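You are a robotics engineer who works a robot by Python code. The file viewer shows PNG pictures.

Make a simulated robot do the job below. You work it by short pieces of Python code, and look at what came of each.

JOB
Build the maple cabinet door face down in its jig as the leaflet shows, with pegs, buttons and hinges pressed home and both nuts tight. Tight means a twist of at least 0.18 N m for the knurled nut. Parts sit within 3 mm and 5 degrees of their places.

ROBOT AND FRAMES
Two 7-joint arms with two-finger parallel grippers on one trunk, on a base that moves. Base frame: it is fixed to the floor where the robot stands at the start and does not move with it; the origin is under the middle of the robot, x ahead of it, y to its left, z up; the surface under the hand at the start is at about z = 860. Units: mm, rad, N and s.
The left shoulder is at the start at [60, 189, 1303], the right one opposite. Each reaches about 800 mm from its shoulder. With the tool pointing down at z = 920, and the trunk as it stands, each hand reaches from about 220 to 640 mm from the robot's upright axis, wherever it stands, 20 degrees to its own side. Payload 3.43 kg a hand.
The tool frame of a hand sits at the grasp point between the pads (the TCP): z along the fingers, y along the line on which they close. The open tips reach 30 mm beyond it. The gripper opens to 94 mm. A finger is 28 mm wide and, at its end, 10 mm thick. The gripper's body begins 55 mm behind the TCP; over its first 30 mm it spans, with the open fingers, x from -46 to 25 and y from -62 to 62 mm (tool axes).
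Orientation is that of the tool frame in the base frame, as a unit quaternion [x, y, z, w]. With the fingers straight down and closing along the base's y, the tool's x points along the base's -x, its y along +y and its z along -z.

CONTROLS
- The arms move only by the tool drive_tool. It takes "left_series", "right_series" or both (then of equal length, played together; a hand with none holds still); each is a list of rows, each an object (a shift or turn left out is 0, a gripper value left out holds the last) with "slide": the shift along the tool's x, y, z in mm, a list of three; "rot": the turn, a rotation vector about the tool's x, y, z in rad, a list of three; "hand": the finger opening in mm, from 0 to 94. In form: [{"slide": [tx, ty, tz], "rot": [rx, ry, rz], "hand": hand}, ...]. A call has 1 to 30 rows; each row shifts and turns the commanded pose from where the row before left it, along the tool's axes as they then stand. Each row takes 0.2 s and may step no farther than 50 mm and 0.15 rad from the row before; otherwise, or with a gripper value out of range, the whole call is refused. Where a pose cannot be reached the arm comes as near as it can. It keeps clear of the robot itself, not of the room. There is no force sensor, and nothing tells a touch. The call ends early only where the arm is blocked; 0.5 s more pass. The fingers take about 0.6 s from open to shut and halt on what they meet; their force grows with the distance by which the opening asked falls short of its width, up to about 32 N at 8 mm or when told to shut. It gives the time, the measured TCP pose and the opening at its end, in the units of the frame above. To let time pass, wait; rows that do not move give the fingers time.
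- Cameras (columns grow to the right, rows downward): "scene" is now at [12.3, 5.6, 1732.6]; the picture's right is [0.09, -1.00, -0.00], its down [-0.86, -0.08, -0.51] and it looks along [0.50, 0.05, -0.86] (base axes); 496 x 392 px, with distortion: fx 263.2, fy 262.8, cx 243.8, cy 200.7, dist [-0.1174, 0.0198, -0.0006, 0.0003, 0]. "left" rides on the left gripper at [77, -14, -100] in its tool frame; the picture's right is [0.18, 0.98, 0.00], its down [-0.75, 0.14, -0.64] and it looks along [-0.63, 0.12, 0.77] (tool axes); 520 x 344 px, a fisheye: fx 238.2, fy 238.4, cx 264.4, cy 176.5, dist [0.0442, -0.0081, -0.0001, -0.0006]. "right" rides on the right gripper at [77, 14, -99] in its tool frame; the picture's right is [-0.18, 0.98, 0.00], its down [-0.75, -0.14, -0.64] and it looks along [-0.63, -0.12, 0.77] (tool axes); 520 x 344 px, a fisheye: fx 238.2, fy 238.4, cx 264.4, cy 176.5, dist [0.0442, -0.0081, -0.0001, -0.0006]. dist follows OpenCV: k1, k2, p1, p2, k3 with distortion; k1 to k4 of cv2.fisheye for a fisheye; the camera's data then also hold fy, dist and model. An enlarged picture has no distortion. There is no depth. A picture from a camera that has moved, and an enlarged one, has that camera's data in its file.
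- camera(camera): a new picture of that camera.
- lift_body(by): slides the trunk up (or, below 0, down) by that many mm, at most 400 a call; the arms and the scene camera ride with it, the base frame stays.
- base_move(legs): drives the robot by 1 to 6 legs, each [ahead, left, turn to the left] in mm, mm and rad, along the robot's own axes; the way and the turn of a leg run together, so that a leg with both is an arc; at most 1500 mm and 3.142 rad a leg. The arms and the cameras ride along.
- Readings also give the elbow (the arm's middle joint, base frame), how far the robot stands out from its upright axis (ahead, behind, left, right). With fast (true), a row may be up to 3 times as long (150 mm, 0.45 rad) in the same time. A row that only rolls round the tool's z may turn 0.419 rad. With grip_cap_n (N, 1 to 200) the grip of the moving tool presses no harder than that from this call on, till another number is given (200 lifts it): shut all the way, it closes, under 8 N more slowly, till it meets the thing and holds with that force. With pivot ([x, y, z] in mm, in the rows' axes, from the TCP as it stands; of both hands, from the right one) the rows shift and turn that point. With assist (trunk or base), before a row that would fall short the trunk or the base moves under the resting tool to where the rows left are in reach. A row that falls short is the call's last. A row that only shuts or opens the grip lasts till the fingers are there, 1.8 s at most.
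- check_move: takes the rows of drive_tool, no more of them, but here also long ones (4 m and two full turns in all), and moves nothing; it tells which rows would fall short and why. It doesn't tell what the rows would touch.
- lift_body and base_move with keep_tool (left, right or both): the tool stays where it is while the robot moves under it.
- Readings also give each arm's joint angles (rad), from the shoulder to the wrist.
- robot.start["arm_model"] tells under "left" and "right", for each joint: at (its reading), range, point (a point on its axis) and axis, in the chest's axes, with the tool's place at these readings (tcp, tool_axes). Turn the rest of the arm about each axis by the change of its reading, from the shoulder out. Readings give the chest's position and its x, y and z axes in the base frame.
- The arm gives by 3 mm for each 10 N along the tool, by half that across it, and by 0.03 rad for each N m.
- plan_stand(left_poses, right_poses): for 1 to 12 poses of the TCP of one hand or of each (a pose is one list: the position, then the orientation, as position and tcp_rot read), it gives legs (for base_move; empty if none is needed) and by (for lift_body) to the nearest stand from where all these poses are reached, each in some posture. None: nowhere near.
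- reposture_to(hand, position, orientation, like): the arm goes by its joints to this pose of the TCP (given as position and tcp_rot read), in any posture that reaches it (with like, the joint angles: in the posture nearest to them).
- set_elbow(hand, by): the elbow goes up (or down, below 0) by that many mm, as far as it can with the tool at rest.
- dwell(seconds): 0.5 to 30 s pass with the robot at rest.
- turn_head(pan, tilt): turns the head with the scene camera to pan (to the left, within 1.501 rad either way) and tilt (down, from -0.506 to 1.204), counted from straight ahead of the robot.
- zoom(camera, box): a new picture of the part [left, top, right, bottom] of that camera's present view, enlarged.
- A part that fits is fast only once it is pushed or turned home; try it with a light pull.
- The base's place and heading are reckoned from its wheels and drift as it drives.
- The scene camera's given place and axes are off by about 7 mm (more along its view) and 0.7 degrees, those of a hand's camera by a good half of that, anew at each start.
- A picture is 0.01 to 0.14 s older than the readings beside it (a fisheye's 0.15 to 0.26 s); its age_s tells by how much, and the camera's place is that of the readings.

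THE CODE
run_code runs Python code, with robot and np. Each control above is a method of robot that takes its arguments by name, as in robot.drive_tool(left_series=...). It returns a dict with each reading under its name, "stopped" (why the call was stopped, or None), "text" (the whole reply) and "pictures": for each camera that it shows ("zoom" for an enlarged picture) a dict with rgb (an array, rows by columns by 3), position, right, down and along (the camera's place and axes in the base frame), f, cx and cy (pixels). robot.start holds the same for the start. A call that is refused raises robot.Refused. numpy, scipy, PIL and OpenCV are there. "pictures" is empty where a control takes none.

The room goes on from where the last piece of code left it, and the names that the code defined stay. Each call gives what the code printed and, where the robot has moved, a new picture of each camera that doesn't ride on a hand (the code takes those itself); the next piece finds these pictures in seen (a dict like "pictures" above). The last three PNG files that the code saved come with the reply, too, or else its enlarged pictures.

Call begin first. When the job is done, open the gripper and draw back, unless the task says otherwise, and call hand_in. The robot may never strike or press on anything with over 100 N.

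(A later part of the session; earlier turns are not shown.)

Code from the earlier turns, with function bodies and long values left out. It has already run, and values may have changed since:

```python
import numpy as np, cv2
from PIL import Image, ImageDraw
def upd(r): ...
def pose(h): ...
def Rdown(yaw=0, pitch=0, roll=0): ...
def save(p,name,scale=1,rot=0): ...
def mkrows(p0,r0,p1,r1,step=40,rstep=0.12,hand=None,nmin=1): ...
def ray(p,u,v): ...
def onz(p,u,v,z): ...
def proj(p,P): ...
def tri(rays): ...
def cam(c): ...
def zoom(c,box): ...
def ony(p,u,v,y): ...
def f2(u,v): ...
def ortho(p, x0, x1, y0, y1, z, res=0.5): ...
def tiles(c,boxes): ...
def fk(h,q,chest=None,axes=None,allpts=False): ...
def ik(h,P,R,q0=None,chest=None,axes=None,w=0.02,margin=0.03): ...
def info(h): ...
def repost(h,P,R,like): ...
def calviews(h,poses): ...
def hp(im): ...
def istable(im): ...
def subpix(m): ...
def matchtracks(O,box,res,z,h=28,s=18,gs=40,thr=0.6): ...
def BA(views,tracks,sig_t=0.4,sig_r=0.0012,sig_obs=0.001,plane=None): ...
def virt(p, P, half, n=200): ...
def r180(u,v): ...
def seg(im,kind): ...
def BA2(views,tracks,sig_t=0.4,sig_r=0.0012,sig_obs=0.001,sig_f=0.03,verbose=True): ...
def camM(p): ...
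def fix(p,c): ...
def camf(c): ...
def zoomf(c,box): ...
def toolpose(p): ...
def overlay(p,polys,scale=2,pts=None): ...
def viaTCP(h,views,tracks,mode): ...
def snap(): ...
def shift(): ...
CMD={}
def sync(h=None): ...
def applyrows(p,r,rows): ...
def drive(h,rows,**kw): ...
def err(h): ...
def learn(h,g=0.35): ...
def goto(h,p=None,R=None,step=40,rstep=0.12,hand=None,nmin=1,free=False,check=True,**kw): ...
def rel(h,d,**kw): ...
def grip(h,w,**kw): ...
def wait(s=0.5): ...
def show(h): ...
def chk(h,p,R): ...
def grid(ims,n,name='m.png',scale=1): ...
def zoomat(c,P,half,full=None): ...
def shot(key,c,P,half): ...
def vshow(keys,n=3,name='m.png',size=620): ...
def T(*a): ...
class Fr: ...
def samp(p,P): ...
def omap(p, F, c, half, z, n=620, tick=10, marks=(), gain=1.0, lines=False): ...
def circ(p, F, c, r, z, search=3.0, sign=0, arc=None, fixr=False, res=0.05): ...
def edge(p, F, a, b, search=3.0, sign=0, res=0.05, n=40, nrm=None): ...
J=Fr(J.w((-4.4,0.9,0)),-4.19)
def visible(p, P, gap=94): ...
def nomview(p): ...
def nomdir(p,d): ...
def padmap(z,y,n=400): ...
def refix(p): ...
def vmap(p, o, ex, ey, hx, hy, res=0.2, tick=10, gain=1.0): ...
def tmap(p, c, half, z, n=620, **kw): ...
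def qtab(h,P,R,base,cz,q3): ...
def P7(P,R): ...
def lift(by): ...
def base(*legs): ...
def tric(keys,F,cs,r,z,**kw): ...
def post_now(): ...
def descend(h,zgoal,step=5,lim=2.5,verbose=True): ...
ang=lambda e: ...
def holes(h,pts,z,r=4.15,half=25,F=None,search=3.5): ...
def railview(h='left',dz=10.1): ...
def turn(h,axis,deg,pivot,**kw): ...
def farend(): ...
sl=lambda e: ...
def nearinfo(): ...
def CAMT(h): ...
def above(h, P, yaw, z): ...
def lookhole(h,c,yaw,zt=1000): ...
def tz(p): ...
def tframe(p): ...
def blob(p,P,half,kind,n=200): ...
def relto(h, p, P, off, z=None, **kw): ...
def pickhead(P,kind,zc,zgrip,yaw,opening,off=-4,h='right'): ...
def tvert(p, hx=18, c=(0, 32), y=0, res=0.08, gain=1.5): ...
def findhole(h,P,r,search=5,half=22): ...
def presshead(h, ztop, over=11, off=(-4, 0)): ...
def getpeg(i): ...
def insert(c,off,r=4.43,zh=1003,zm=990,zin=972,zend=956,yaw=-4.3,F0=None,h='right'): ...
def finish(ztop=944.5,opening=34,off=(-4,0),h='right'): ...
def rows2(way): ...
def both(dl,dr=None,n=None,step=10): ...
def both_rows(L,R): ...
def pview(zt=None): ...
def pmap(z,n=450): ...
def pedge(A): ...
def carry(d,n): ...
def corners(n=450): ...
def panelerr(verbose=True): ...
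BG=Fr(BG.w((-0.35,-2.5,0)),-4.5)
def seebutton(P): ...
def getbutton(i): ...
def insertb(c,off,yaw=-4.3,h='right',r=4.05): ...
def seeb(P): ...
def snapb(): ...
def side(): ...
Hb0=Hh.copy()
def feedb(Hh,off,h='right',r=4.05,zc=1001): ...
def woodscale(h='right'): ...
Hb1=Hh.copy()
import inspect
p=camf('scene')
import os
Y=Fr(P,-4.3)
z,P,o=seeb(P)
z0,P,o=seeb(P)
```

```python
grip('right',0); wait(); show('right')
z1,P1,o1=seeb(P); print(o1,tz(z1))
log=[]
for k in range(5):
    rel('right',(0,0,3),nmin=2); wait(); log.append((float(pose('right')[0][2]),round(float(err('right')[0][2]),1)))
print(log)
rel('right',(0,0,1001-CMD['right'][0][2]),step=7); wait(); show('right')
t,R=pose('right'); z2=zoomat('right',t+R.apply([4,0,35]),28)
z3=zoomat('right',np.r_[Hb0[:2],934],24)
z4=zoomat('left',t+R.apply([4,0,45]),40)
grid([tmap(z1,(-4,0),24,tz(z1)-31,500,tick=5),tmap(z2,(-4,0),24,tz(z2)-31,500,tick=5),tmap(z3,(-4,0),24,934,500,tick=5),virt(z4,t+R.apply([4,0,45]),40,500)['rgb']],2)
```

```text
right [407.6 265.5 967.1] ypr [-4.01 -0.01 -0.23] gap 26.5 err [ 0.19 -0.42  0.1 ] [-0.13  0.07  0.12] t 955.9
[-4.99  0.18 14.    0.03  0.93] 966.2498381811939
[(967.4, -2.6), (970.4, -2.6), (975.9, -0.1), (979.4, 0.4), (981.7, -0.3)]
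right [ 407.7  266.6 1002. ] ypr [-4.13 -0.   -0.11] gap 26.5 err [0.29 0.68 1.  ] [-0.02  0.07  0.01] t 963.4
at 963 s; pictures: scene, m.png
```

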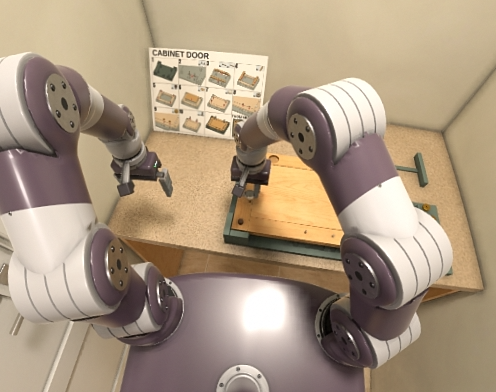

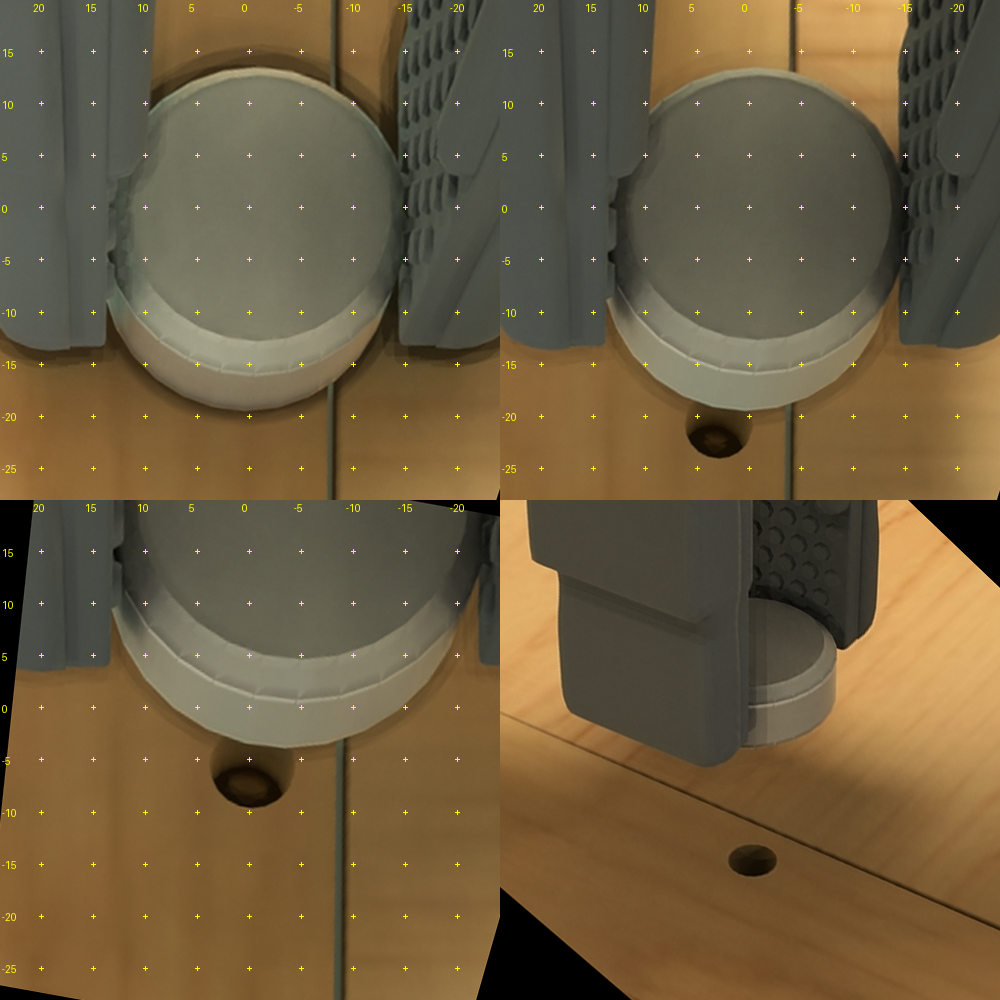

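```python
def feed2(Hh,off,zend,h='right',r=4.05,zc=1003,z0=979,lim=10):
    ims=[]; goto(h,np.r_[CMD[h][0][:2],zc],step=6); wait()
    for k in range(5):
        z=zoomat(h,Hh,22); F=tframe(z); o=circ(z,F,off,r,934,search=3,sign=1,fixr=True,arc=(95,265)); print('  hole',o)
        if o is None or o[4]<0.6: return None,[tmap(z,(-4,0),18,934,400,tick=5)]
        if np.hypot(o[0]-off[0],o[1]-off[1])<0.5 or k==4: break
        relto(h,z,F.w((o[0],o[1],934)),off); wait()
    ims.append(tmap(z,(-4,0),18,934,400,tick=5,marks=[(o[0],o[1],r)]))
    rel(h,(0,0,z0-CMD[h][0][2]),step=4); wait(); log=[(pose(h)[0],round(float(err(h)[0][2]),1))]
    while CMD[h][0][2]>zend+.01:
        p,rr=CMD[h]; drive(h,mkrows(p,rr,p-[0,0,1.0],rr,nmin=2)); wait(); zz,e=float(pose(h)[0][2]),float(err(h)[0][2]); log.append((pose(h)[0],round(e,1)))
        if e>lim or (zz>z0-5 and e>4.5): break
    for l in log: print(l)
    z=zoomat(h,Hh,26); ims.append(tmap(z,(-4,0),24,tz(z)-31,400,tick=5))
    return Hh,ims
_,ims=feed2(np.r_[Hb0[:2],934],(-5.0,0.15),955)
grid(ims,2)
```

```text
hole [-5.59  0.43  4.05  0.01  1.  ]
  hole [-4.13  0.7   4.05  0.    1.  ]
  hole [-4.86 -0.17  4.05  0.    1.  ]
(array([408.6, 267.2, 981.1]), 2.1)
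(array([408.2, 266.8, 978.5]), 0.5)
(array([407.8, 267.1, 977. ]), 0.0)
(array([407.2, 267.6, 975.6]), -0.4)
(array([408. , 266.4, 975.8]), 0.8)
(array([407.7, 266.2, 974.3]), 0.3)
(array([407.9, 267.8, 972.6]), -0.4)
(array([406. , 268.2, 973. ]), 1.0)
(array([407. , 266.4, 971.4]), 0.4)
(array([407.3, 267.9, 970.6]), 0.6)
(array([407.7, 266.3, 969.3]), 0.3)
(array([407.6, 266.5, 968.6]), 0.6)
(array([407.6, 266.7, 967.3]), 0.3)
(array([407.7, 266.6, 967.3]), 1.3)
(array([407.7, 266.7, 967.3]), 2.3)
(array([407.7, 266.7, 967.3]), 3.3)
(array([407.7, 266.7, 967.3]), 4.3)
(array([407.7, 266.7, 967.3]), 5.3)
(array([407.7, 266.7, 967.3]), 6.3)
(array([407.7, 266.7, 967.2]), 7.2)
(array([407.7, 266.7, 967.2]), 8.2)
(array([407.7, 266.8, 967.2]), 9.2)
(array([407.7, 266.8, 966.9]), 9.9)
(array([405.9, 266.6, 967.2]), 11.2)
at 993 s; pictures: scene, m.png
```

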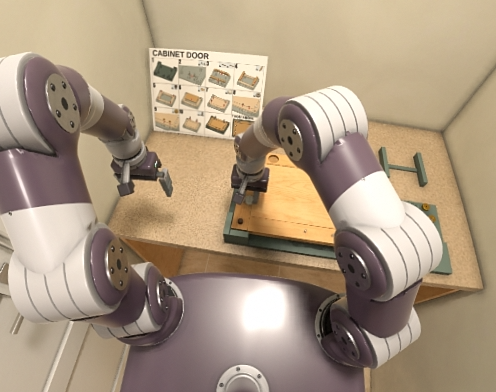

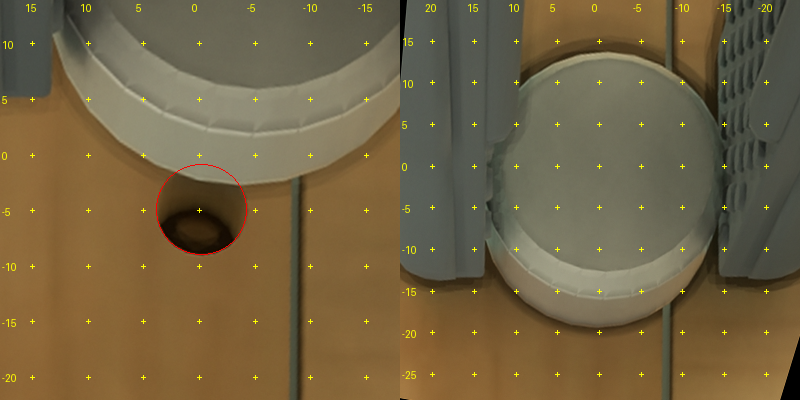

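```python
Pb=np.r_[Hb0[:2],938]
za=zoomat('left',Pb,30); zr0=zoomat('right',Pb,30)
ims=[virt(za,Pb,28,450)['rgb']]; imr=[tmap(zr0,(-4,0),28,tz(zr0)-33,450,tick=5)]
rel('right',(0,0,967-CMD['right'][0][2]),step=3); wait(); print(pose('right')[0],err('right')[0])
for k in range(2):
    rel('right',(0,0,3),nmin=3); wait(); print(pose('right')[0],err('right')[0])
    za=zoomat('left',Pb,30); ims.append(virt(za,Pb,28,450)['rgb'])
    zr=zoomat('right',Pb,30); imr.append(tmap(zr,(-4,0),28,tz(zr)-33,450,tick=5))
grid(ims+imr,3)
```

```text
[406.  266.7 967.2] [-1.74 -0.02  0.2 ]
[408.6 267.3 969.2] [ 0.86  0.58 -0.8 ]
[407.9 267.1 973. ] [0.16 0.38 0.  ]
at 998 s; pictures: scene, m.png
```

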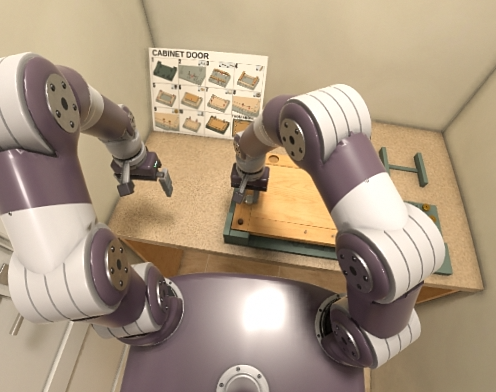

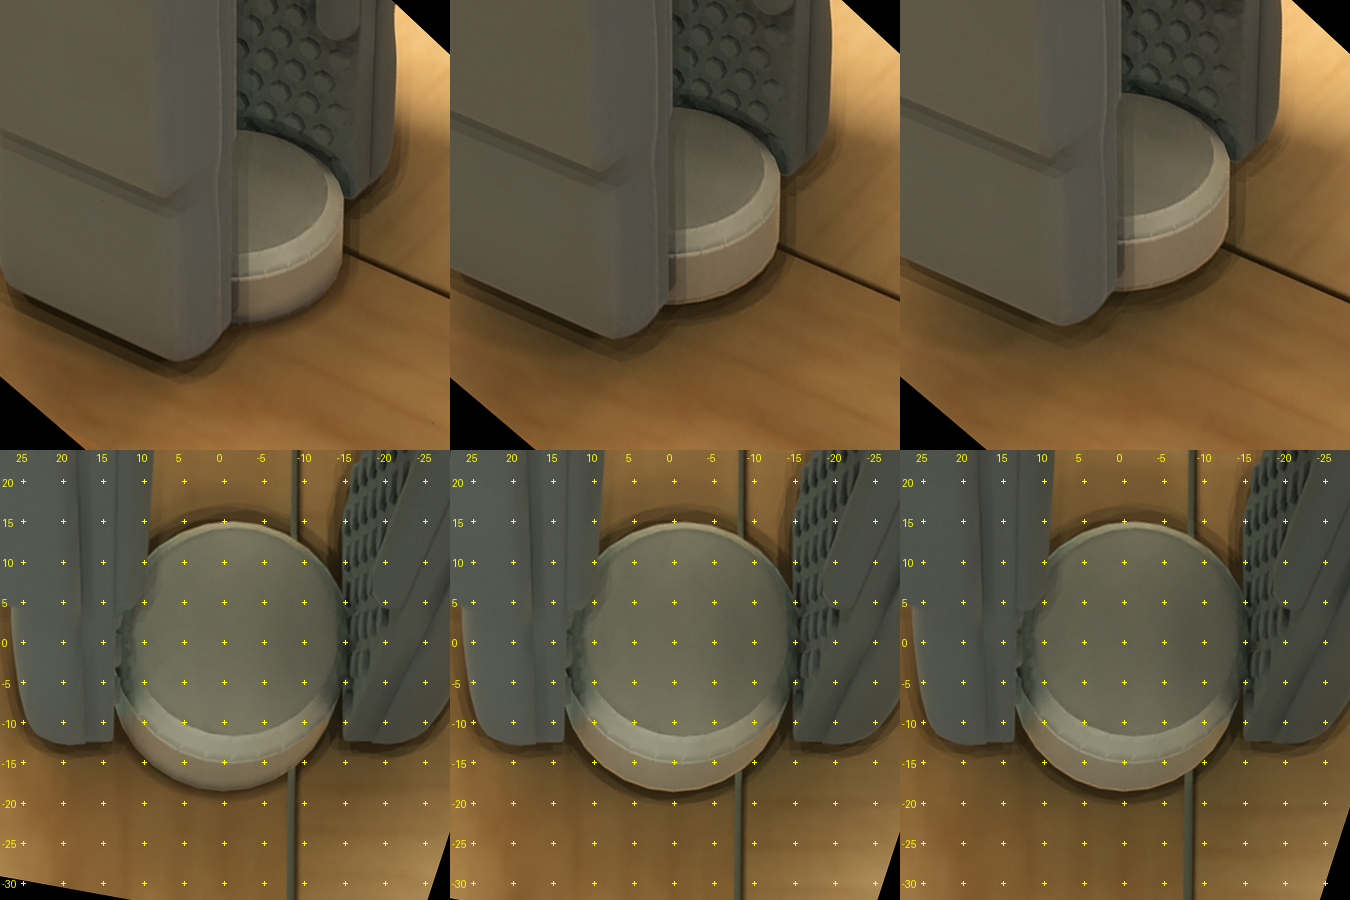

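```python
rel('right',(0,0,963-CMD['right'][0][2]),step=2); wait(); show('right')
rel('right',(0,0,966.5-CMD['right'][0][2]),step=2); grip('right',42); wait()
rel('right',(0,0,1030-CMD['right'][0][2]),step=15); goto('right',J.w((-25,-200,1030)),Rdown(10),free=True); wait()
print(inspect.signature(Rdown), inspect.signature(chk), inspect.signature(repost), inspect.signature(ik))
for pit in (30,-30):
    R=Rdown(0,pit); print(pit,R.apply([0,0,1]),R.apply([1,0,0]))
print(CAMT('left'))
info('left')
```

```text
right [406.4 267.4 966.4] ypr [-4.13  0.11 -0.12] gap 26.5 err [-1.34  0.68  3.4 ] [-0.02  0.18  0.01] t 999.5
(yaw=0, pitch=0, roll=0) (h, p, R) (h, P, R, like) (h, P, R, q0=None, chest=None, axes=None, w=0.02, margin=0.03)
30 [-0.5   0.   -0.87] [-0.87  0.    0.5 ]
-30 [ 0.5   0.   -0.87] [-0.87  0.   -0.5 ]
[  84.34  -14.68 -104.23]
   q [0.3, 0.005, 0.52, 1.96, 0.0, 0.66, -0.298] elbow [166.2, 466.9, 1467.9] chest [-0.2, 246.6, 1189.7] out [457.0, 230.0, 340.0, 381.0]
at 1006 s; pictures: scene
```

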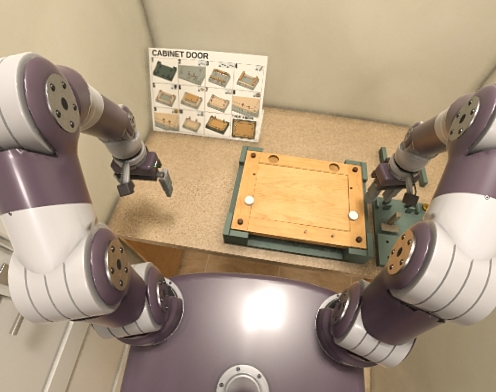

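```python
print(BG.w((0,-100,889.5)),BG.w((0,-150,889.5)))
print(chk('right',BG.w((4,-100,913)),Rdown(-4.3)))
print(chk('right',BG.w((4,-150,913)),Rdown(-4.3)))
off,ims=getbutton(2); print(off); grid(ims,3)
```

```text
[ 317.48 -261.35  889.5 ] [ 313.56 -311.2   889.5 ]
every row is in reach
every row is in reach
right [ 322.5 -261.4  913.3] ypr [-4.59  0.11 -0.23] gap 37.4 err [0.13 0.   0.1 ] [-0.17  0.11 -0.25] t 1013.4
button at [-5.73 -0.45 14.    0.    1.  ]
right [ 323.5 -260.5  914.6] ypr [-4.59  0.22 -0.24] gap 26.2 err [1.13 0.9  1.4 ] [-0.17  0.22 -0.25] t 1014.4
gripped [-5.57  0.06 14.    0.01  1.  ] 914.1818195848971
right [ 323.2 -260.5 1015. ] ypr [-4.59  0.22 -0.24] gap 26.2 err [0.83 0.9  0.  ] [-0.17  0.22 -0.25] t 1017.3
(np.float64(-5.732330114098926), 0.1)
at 1017 s; pictures: scene, m.png
```

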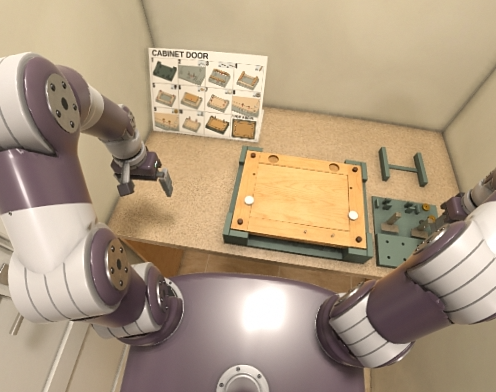

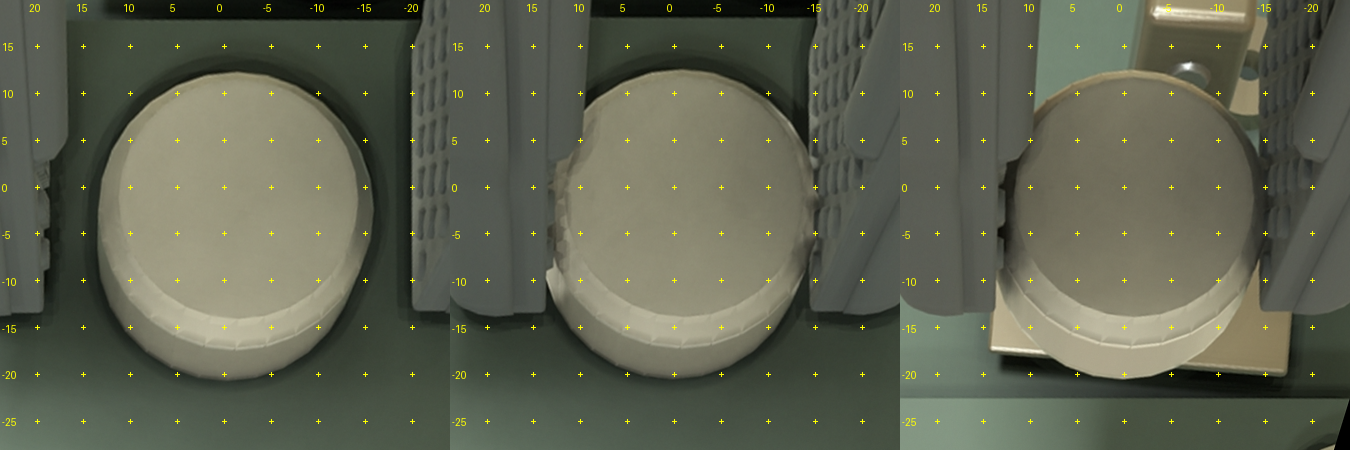

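```python
def overhole(c,off,yaw=-4.3,h='right',r=4.05):
    P=J.w((c[0],c[1],934)); Y=Fr(P,yaw)
    goto(h,Y.w((-off[0],-off[1],1015)),Rdown(yaw),free=True); wait(); show(h); info(h)
    z=zoomat(h,P,24); F=tframe(z); best=None; c0=F.l(P)[:2]
    for dx in (-5,-2.5,0,2.5,5):
        for dy in (-5,-2.5,0,2.5,5):
            o=circ(z,F,c0+[dx,dy],r,934,search=2,sign=1,fixr=True)
            if o is not None and (best is None or o[4]>best[4]): best=o
    print('hole',best); Hh=F.w((best[0],best[1],934)); print('in J',J.l(Hh))
    ims=[tmap(z,(-4,0),18,934,400,tick=5,marks=[(best[0],best[1],r)])]
    assert best[4]>0.8
    relto(h,z,Hh,off,1002,step=7); wait()
    for k in range(5):
        z=zoomat(h,Hh,22); F=tframe(z); o=circ(z,F,off,r,934,search=3,sign=1,fixr=True,arc=(95,265)); print('  hole',o)
        assert o is not None and o[4]>0.6
        if np.hypot(o[0]-off[0],o[1]-off[1])<0.5 or k==4: break
        relto(h,z,F.w((o[0],o[1],934)),off); wait()
    ims.append(tmap(z,(-4,0),18,934,400,tick=5,marks=[(o[0],o[1],r)]))
    return Hh,ims
def creep(h,zend,st=1.0,lim=4):
    log=[]
    while CMD[h][0][2]>zend+.01:
        p,rr=CMD[h]; drive(h,mkrows(p,rr,p-[0,0,min(st,p[2]-zend)],rr,nmin=2)); wait(); zz,e=float(pose(h)[0][2]),float(err(h)[0][2]); log.append((zz,round(e,1)))
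        if e>lim: break
    print(log); return log
off=(-5.7,0.1)
Hb2,ims=overhole((49,151.3),off)
rel('right',(0,0,979-CMD['right'][0][2]),step=4); wait()
creep('right',970.5)
grid(ims,2)
```

```text
right [ 507.9  261.1 1012.9] ypr [-4.59  0.22 -0.35] gap 26.2 err [ 0.29  1.59 -1.54] [-0.22  0.16 -0.19] t 1021.8
   q [-0.433, 0.712, 0.335, 1.187, -0.003, 0.909, 0.508] elbow [292.0, 162.3, 1356.0] chest [2.3, 247.2, 1189.2] out [561.0, 230.0, 341.0, 275.0]
hole [-5.16 -2.68  4.05  0.05  1.  ]
in J [ 49.45 151.44 934.  ]
  hole [-6.6   0.97  4.05  0.    1.  ]
  hole [-5.87 -0.44  4.05  0.04  1.  ]
  hole [-6.16  0.69  4.05  0.    1.  ]
  hole [-6.16  0.73  4.05  0.01  1.  ]
  hole [-4.68  0.07  4.05  0.    0.93]
[(977.0, -1.0), (976.8, -0.2), (975.1, -0.9), (975.3, 0.3), (972.0, -2.0), (971.9, -1.1), (971.9, -0.1), (970.4, -0.6), (970.3, -0.2)]
at 1039 s; pictures: scene, m.png
```

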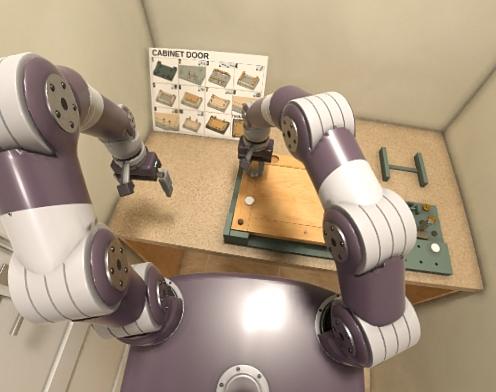

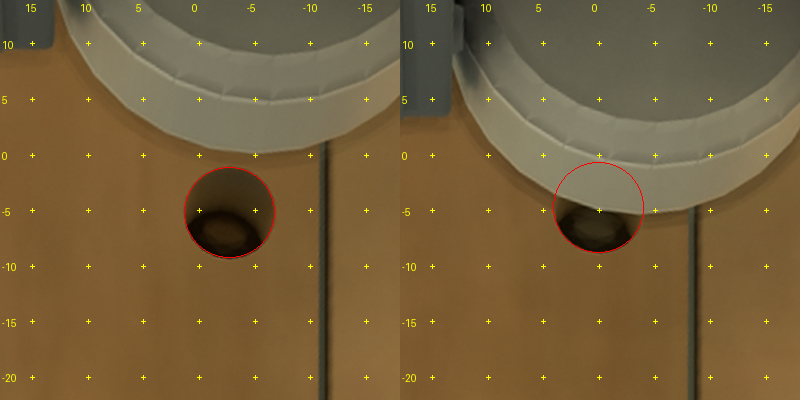

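```python
Pb=np.r_[Hb2[:2],938]
za=zoomat('left',Pb,30); ims=[virt(za,Pb,28,500)['rgb']]
zr=zoomat('right',Pb,30); imr=[tmap(zr,(-4,0),24,934,500,tick=5)]
grip('right',42); wait()
za=zoomat('left',Pb,30); ims.append(virt(za,Pb,28,500)['rgb'])
zr=zoomat('right',Pb,30); imr.append(tmap(zr,(-4,0),24,934,500,tick=5))
rel('right',(0,0,20),step=7); wait()
za=zoomat('left',Pb,30); ims.append(virt(za,Pb,28,500)['rgb'])
zr=zoomat('right',Pb,30); imr.append(tmap(zr,(-4,0),24,934,500,tick=5))
grid(ims+imr,3)
```

```text
at 1042 s; pictures: scene, m.png
```

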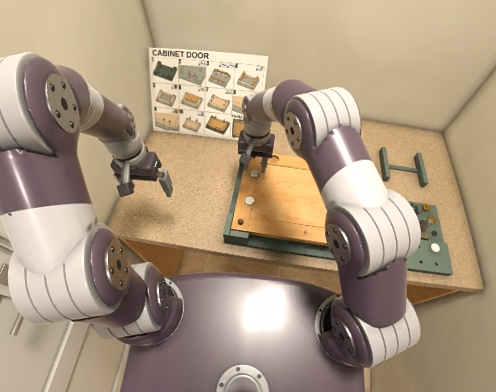

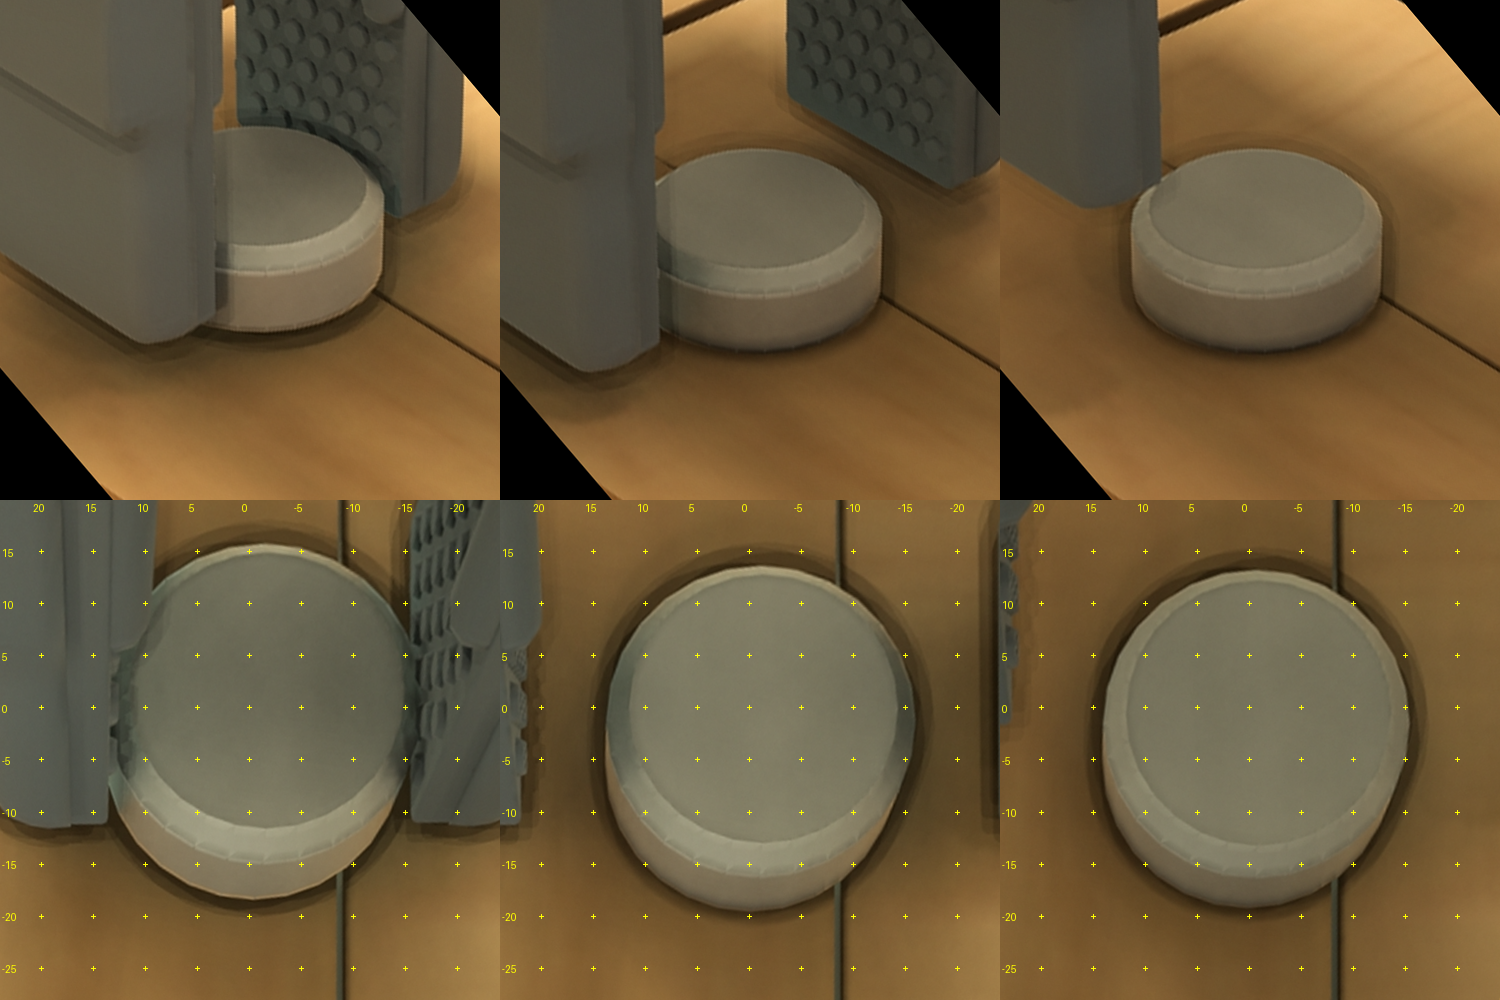

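```python
Pb2=np.r_[Hb2[:2],938]; Pb0=np.r_[Hb0[:2],938]
A2=virt(zoomat('left',Pb2,26),Pb2,22,600)['rgb']; A0=virt(zoomat('left',Pb0,26),Pb0,22,600)['rgb']
show('right')
presshead('right',943.8,off=(-5.5,0))
B2=virt(zoomat('left',Pb2,26),Pb2,22,600)['rgb']
grid([A2,B2,A0],3)
```

```text
right [505.4 259.2 990.7] ypr [-4.7   0.33 -0.36] gap 42.4 err [-0.65  0.82  0.2 ] [-0.21  0.27 -0.3 ] t 1041.6
press (z, give): [(np.float64(974.1), np.float64(0.3)), (np.float64(974.0), np.float64(3.2)), (np.float64(973.9), np.float64(6.1)), (np.float64(973.9), np.float64(11.1))]
at 1051 s; pictures: scene, m.png
```

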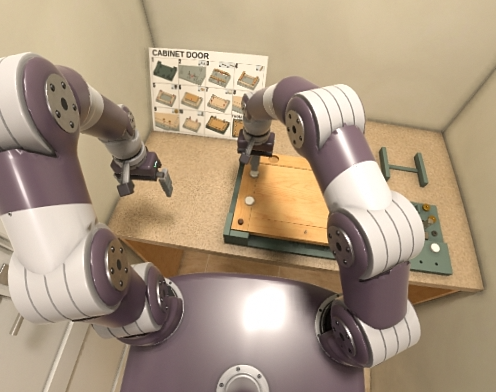

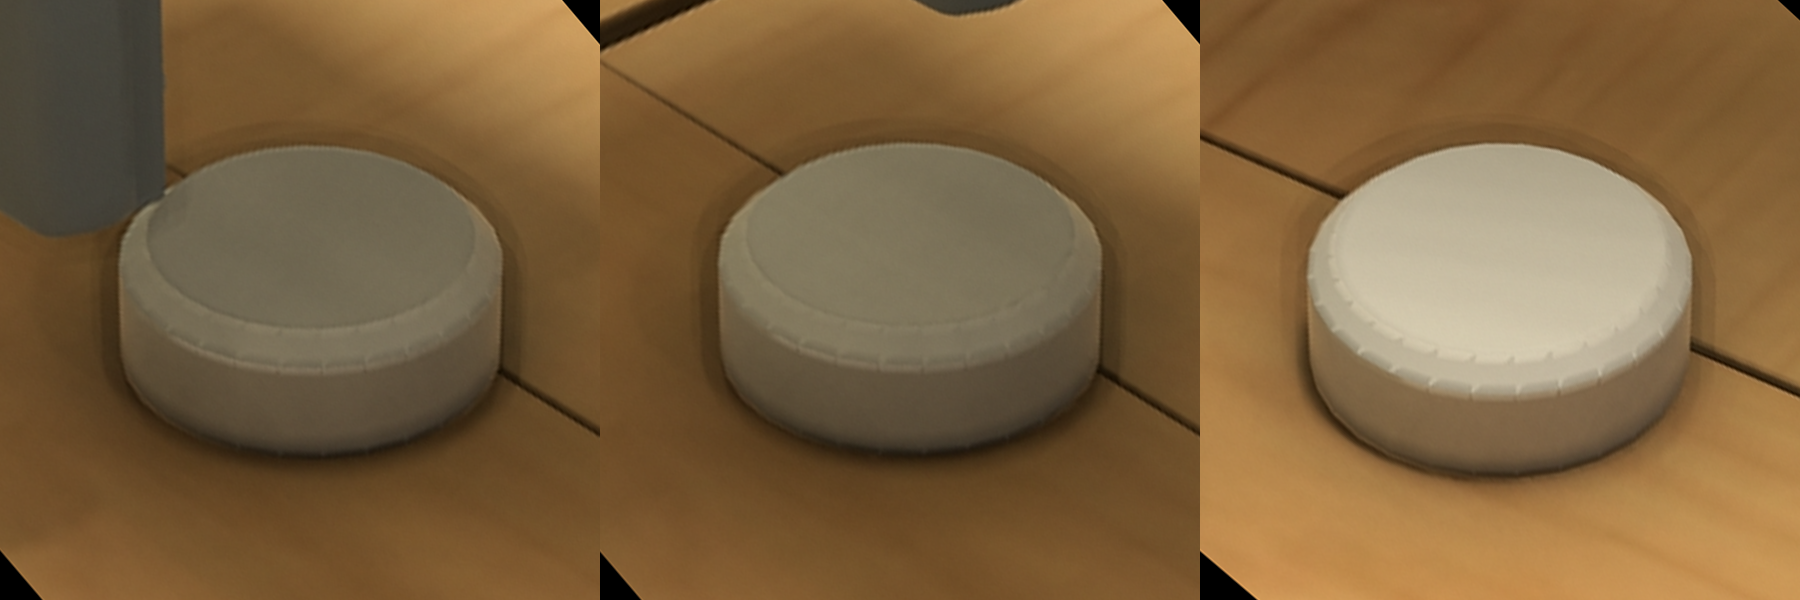

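```python
def regrip_button(Hh,yaw=-4.3,zg=967,h='right'):
    P=np.r_[Hh[:2],942]; Y=Fr(P,yaw)
    if np.linalg.norm(CMD[h][0][:2]-P[:2])>20:
        goto(h,np.r_[CMD[h][0][:2],max(1015,CMD[h][0][2])],free=True)
        goto(h,Y.w((4,0,1015)),Rdown(yaw),hand=40,free=True); wait()
    else: grip(h,40)
    goto(h,Y.w((4,0,993)),free=True,step=12); wait()
    z,P,o=seeb(P); relto(h,z,P,(-4,0),979,step=7); wait()
    z,P,o=seeb(P); relto(h,z,P,(-4,0),zg,step=6); wait()
    for k in range(3):
        z,P,o=seeb(P); print(o)
        if abs(o[1])<0.4: break
        relto(h,z,P,(o[0],0)); wait()
    grip(h,0); wait(); show(h); return P
def pulltest(Hh,n=2,st=2.5,h='right',cam='left'):
    Pb=np.r_[Hh[:2],938]; ims=[virt(zoomat(cam,Pb,30),Pb,28,500)['rgb']]; z0=CMD[h][0][2]
    for k in range(n):
        rel(h,(0,0,st),nmin=3); wait(); print(pose(h)[0],err(h)[0]); ims.append(virt(zoomat(cam,Pb,30),Pb,28,500)['rgb'])
    rel(h,(0,0,z0-CMD[h][0][2]-1),step=1.5); wait(); print(pose(h)[0],err(h)[0])
    return ims
regrip_button(Hb2)
ims=pulltest(Hb2); grid(ims,3)
```

```text
[-4.56  0.17 14.    0.04  1.  ]
right [506.1 256.7 967.9] ypr [-4.13  0.21 -0.47] gap 26.1 err [ 0.23 -1.43  0.9 ] [-0.22  0.11  0.18] t 1056.6
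[506.7 259.4 967.6] [ 0.83  1.27 -1.9 ]
[506.1 259.4 971.5] [ 0.23  1.27 -0.5 ]
[507.3 258.4 967.5] [1.43 0.27 1.5 ]
at 1061 s; pictures: scene, m.png
```

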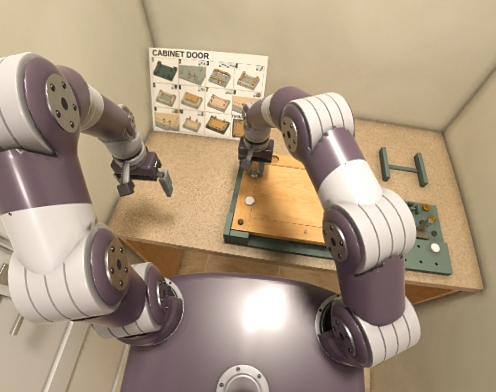

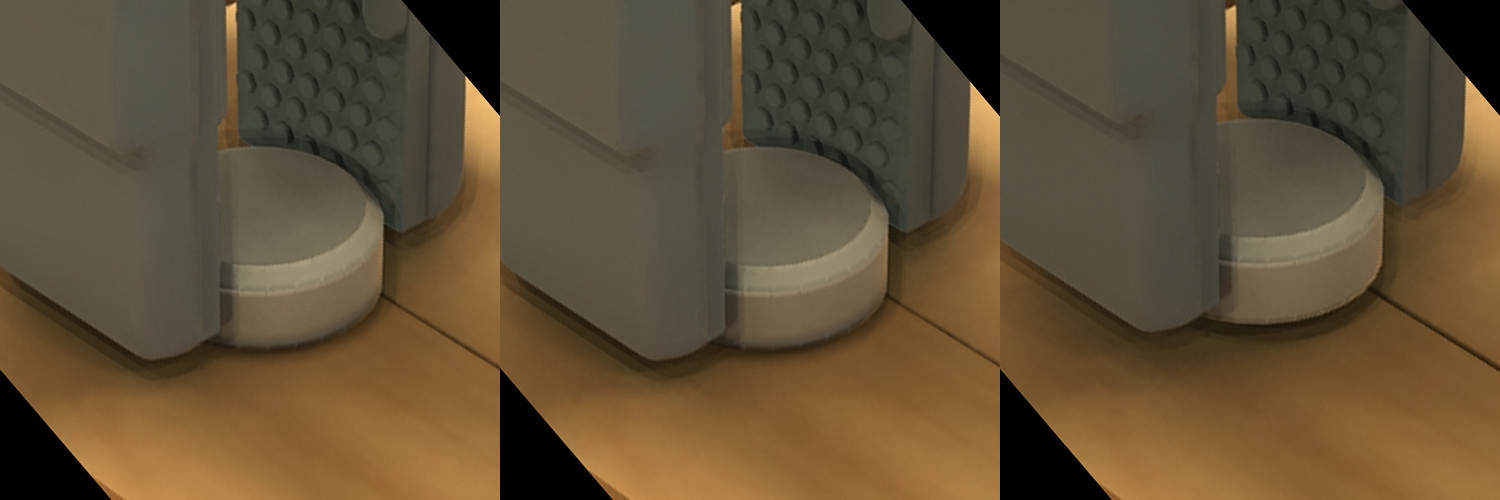

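```python
grip('right',42); wait()
rel('right',(0,0,990-CMD['right'][0][2]),step=8); wait()
C2=virt(zoomat('left',Pb2,26),Pb2,22,600)['rgb']
presshead('right',943.8,off=(-4.5,0))
D2=virt(zoomat('left',Pb2,26),Pb2,22,600)['rgb']
def topedge(im):
    g=im.astype(float); s=g[:,280:340,2].mean(1)-0.5*g[:,280:340,0].mean(1); d=np.gradient(s)
    i=120+np.argmax(d[120:180]); w=d[i-4:i+5].clip(0); return round(float((w*np.arange(i-4,i+5)).sum()/w.sum()),2)
print([topedge(i) for i in (A2,B2,C2,D2)])
grid([B2,C2,D2],3)
```

```text
press (z, give): [(np.float64(973.8), np.float64(-0.0)), (np.float64(973.3), np.float64(2.5)), (np.float64(973.3), np.float64(5.5)), (np.float64(973.2), np.float64(10.4))]
[145.75, 143.08, 144.74, 146.49]
at 1073 s; pictures: scene, m.png
```

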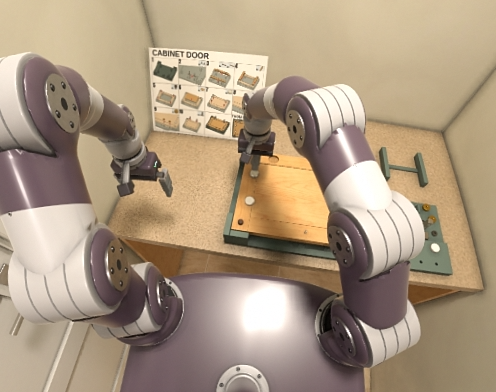

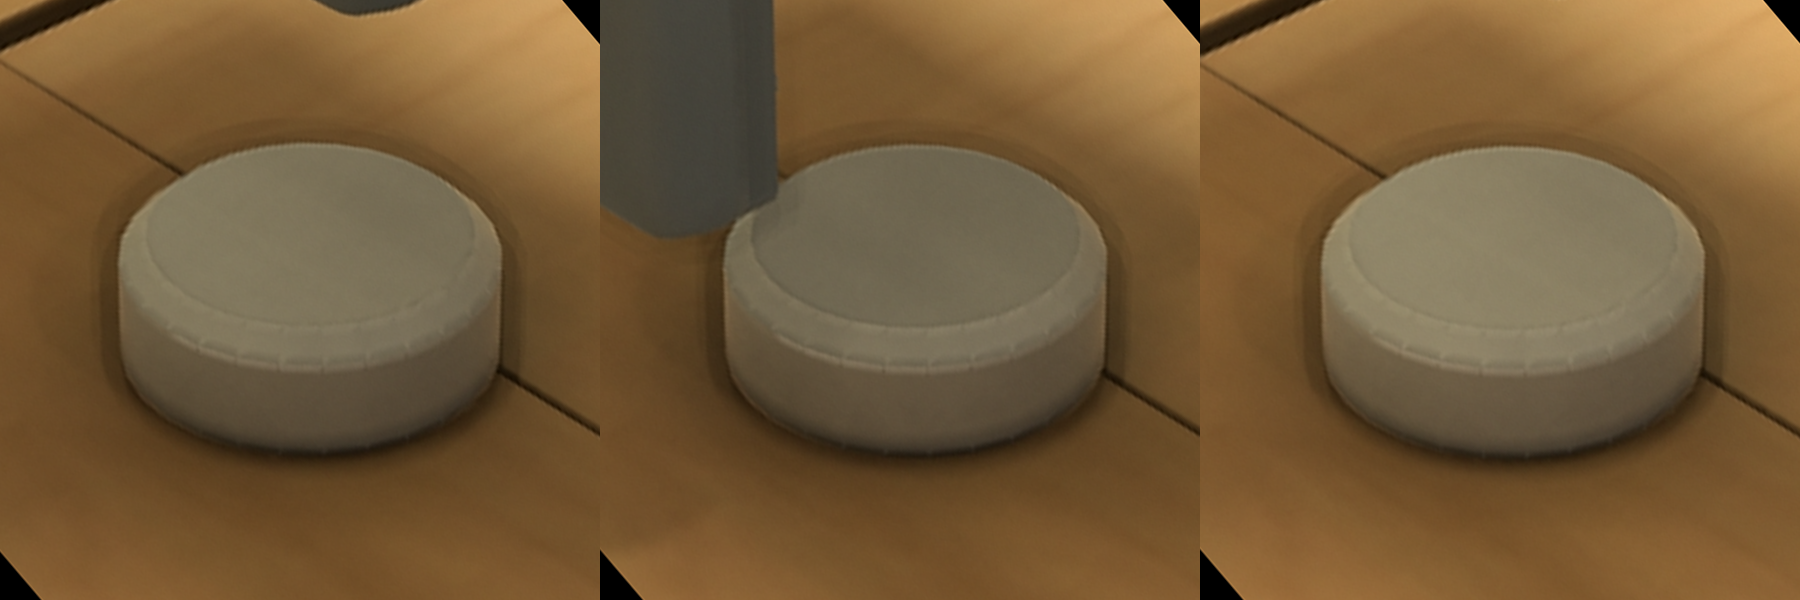

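```python
def softpull(Hh,cap=2,yaw=-4.3,zg=966,h='right',cam='left',dz=6):
    P=np.r_[Hh[:2],942]; Y=Fr(P,yaw)
    if np.linalg.norm(CMD[h][0][:2]-P[:2])>20:
        goto(h,np.r_[CMD[h][0][:2],max(1015,CMD[h][0][2])],free=True)
        goto(h,Y.w((4,0,1015)),Rdown(yaw),hand=38,free=True); wait()
    else: grip(h,38)
    goto(h,Y.w((4,0,993)),free=True,step=12); wait()
    z,P,o=seeb(P); relto(h,z,P,(-4,0),979,step=7); wait()
    z,P,o=seeb(P); relto(h,z,P,(-4,0),zg,step=6); wait()
    for k in range(3):
        z,P,o=seeb(P); print(o)
        if abs(o[1])<0.4: break
        relto(h,z,P,(o[0],0)); wait()
    grip(h,0,grip_cap_n=cap); wait(1.0); show(h)
    Pb=np.r_[Hh[:2],938]; ims=[virt(zoomat(cam,Pb,30),Pb,28,500)['rgb']]
    for k in range(2):
        rel(h,(0,0,dz/2),nmin=3); wait(); show(h); ims.append(virt(zoomat(cam,Pb,30),Pb,28,500)['rgb'])
    return ims
ims=softpull(Hb2); grid(ims,3)
```

```text
[-5.34 -0.32 14.    0.    1.  ]
right [507.3 257.6 966.6] ypr [-4.01  0.11 -0.23] gap 27.6 err [ 1.47 -1.28  0.6 ] [ 0.04 -0.09  0.23] t 1080.9
right [506.7 257.5 967.3] ypr [-4.01 -0.   -0.11] gap 27.6 err [ 0.87 -1.38 -1.7 ] [ 0.15 -0.21  0.23] t 1082.2
right [505.3 259.7 971.7] ypr [-4.01 -0.01 -0.23] gap 27.5 err [-0.53  0.82 -0.3 ] [ 0.04 -0.21  0.23] t 1083.5
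at 1084 s; pictures: scene, m.png
```

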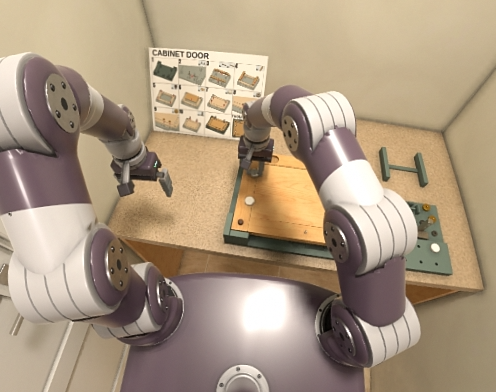

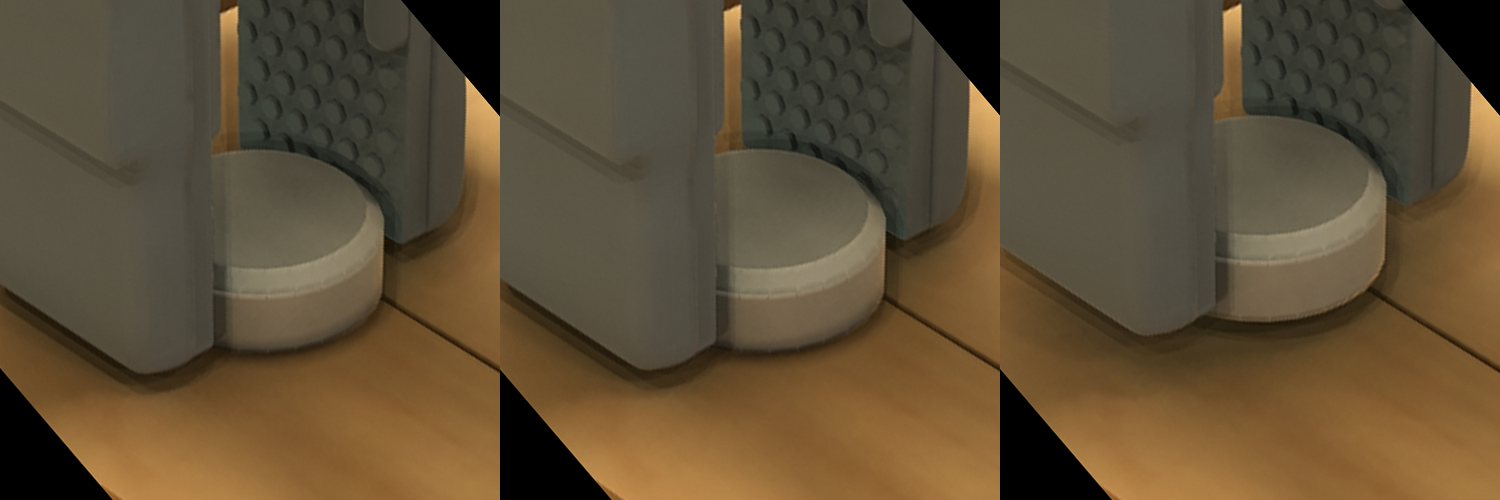

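```python
rel('right',(0,0,-5),step=2); wait(); grip('right',40,grip_cap_n=200); wait()
rel('right',(0,0,1025-CMD['right'][0][2]),step=15); goto('right',J.w((-25,-200,1030)),Rdown(10),free=True); wait()
pl=camf('left'); Image.fromarray(pl['rgb']).resize((1040,688),Image.BICUBIC).save('left.png')
z=robot.zoom(camera='scene',box=[180,80,266,145])['pictures']['zoom']; print(z['rgb'].shape); Image.fromarray(z['rgb']).resize((1200,900),Image.BICUBIC).save('z.png')
```

```text
(388, 496, 3)
at 1090 s; pictures: scene, left.png, z.png
```

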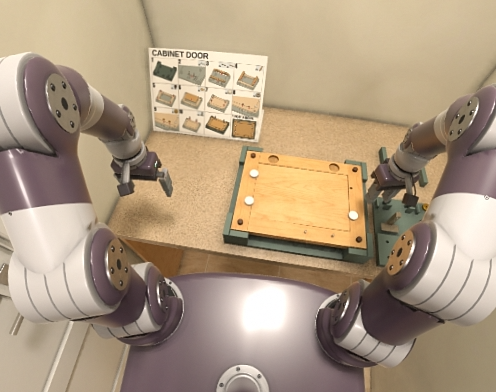

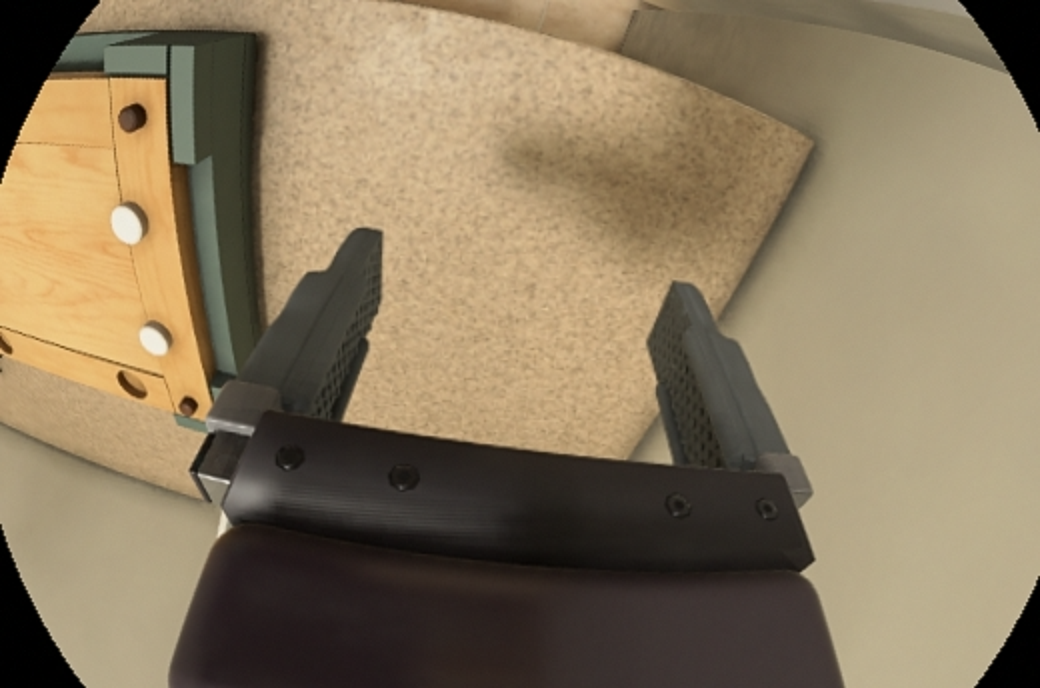

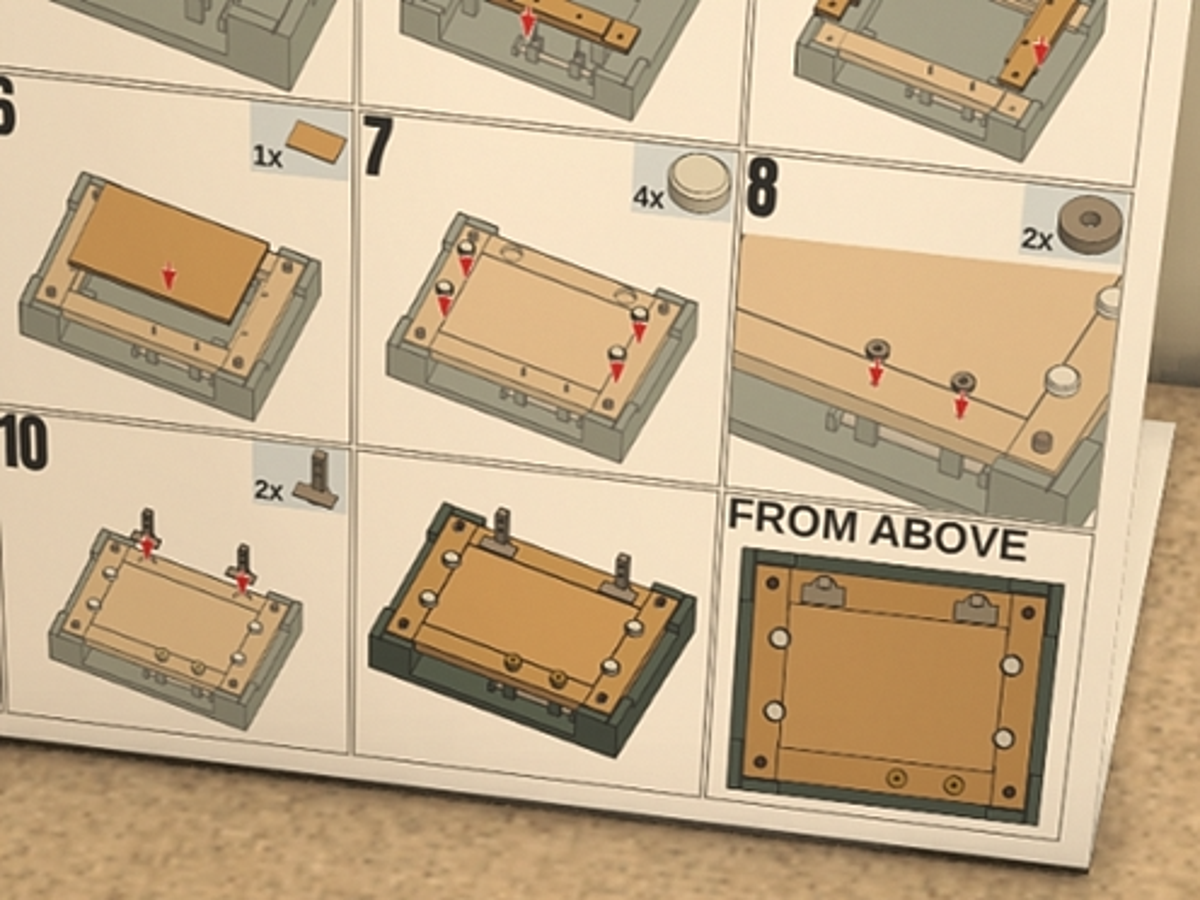

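```python
off,ims=getbutton(3); print(off)
goto('left',J.w((60,70,1050)),Rdown(-30),free=True); goto('left',J.w((60,70,1005)),free=True); wait(); info('left')
grid(ims,3)
```

```text
right [ 317.4 -311.5  913.5] ypr [-4.36 -0.11  0.12] gap 36.6 err [ 0.34 -1.06  0.3 ] [ 0.02 -0.05 -0.02] t 1098.1
button at [-1.99 -0.15 14.    0.    1.  ]
right [ 317.7 -311.3  913.2] ypr [-4.36  0.    0.11] gap 26.5 err [ 0.64 -0.86  0.  ] [ 0.02  0.07 -0.02] t 1099.2
gripped [-2.48 -0.01 14.    0.01  1.  ] 913.6328684227387
right [ 317.4 -309.2 1015.5] ypr [-4.36  0.    0.11] gap 26.5 err [0.34 1.24 0.5 ] [ 0.02  0.07 -0.02] t 1101.9
(np.float64(-1.9921274038483208), 0.1)
Traceback (most recent call last):
  File "code143", line 3, in <module>
    goto('left',J.w((60,70,1050)),Rdown(-30),free=True); goto('left',J.w((60,70,1005)),free=True); wait(); info('left')
    ~~~~^^^^^^^^^^^^^^^^^^^^^^^^^^^^^^^^^^^^^^^^^^^^^^^
RuntimeError: left hand would fall short: row 10 (row 10: joint 6 at its end (1 is at the shoulder); short by 23.0 mm and 0.035 rad; the last pose is in reach with the trunk moved by 50.0 mm; with assist the robot looks for a place from which the rows are in reach)
at 1102 s; pictures: scene, 2454_zoom.png, 2458_zoom.png, 2464_zoom.png
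```

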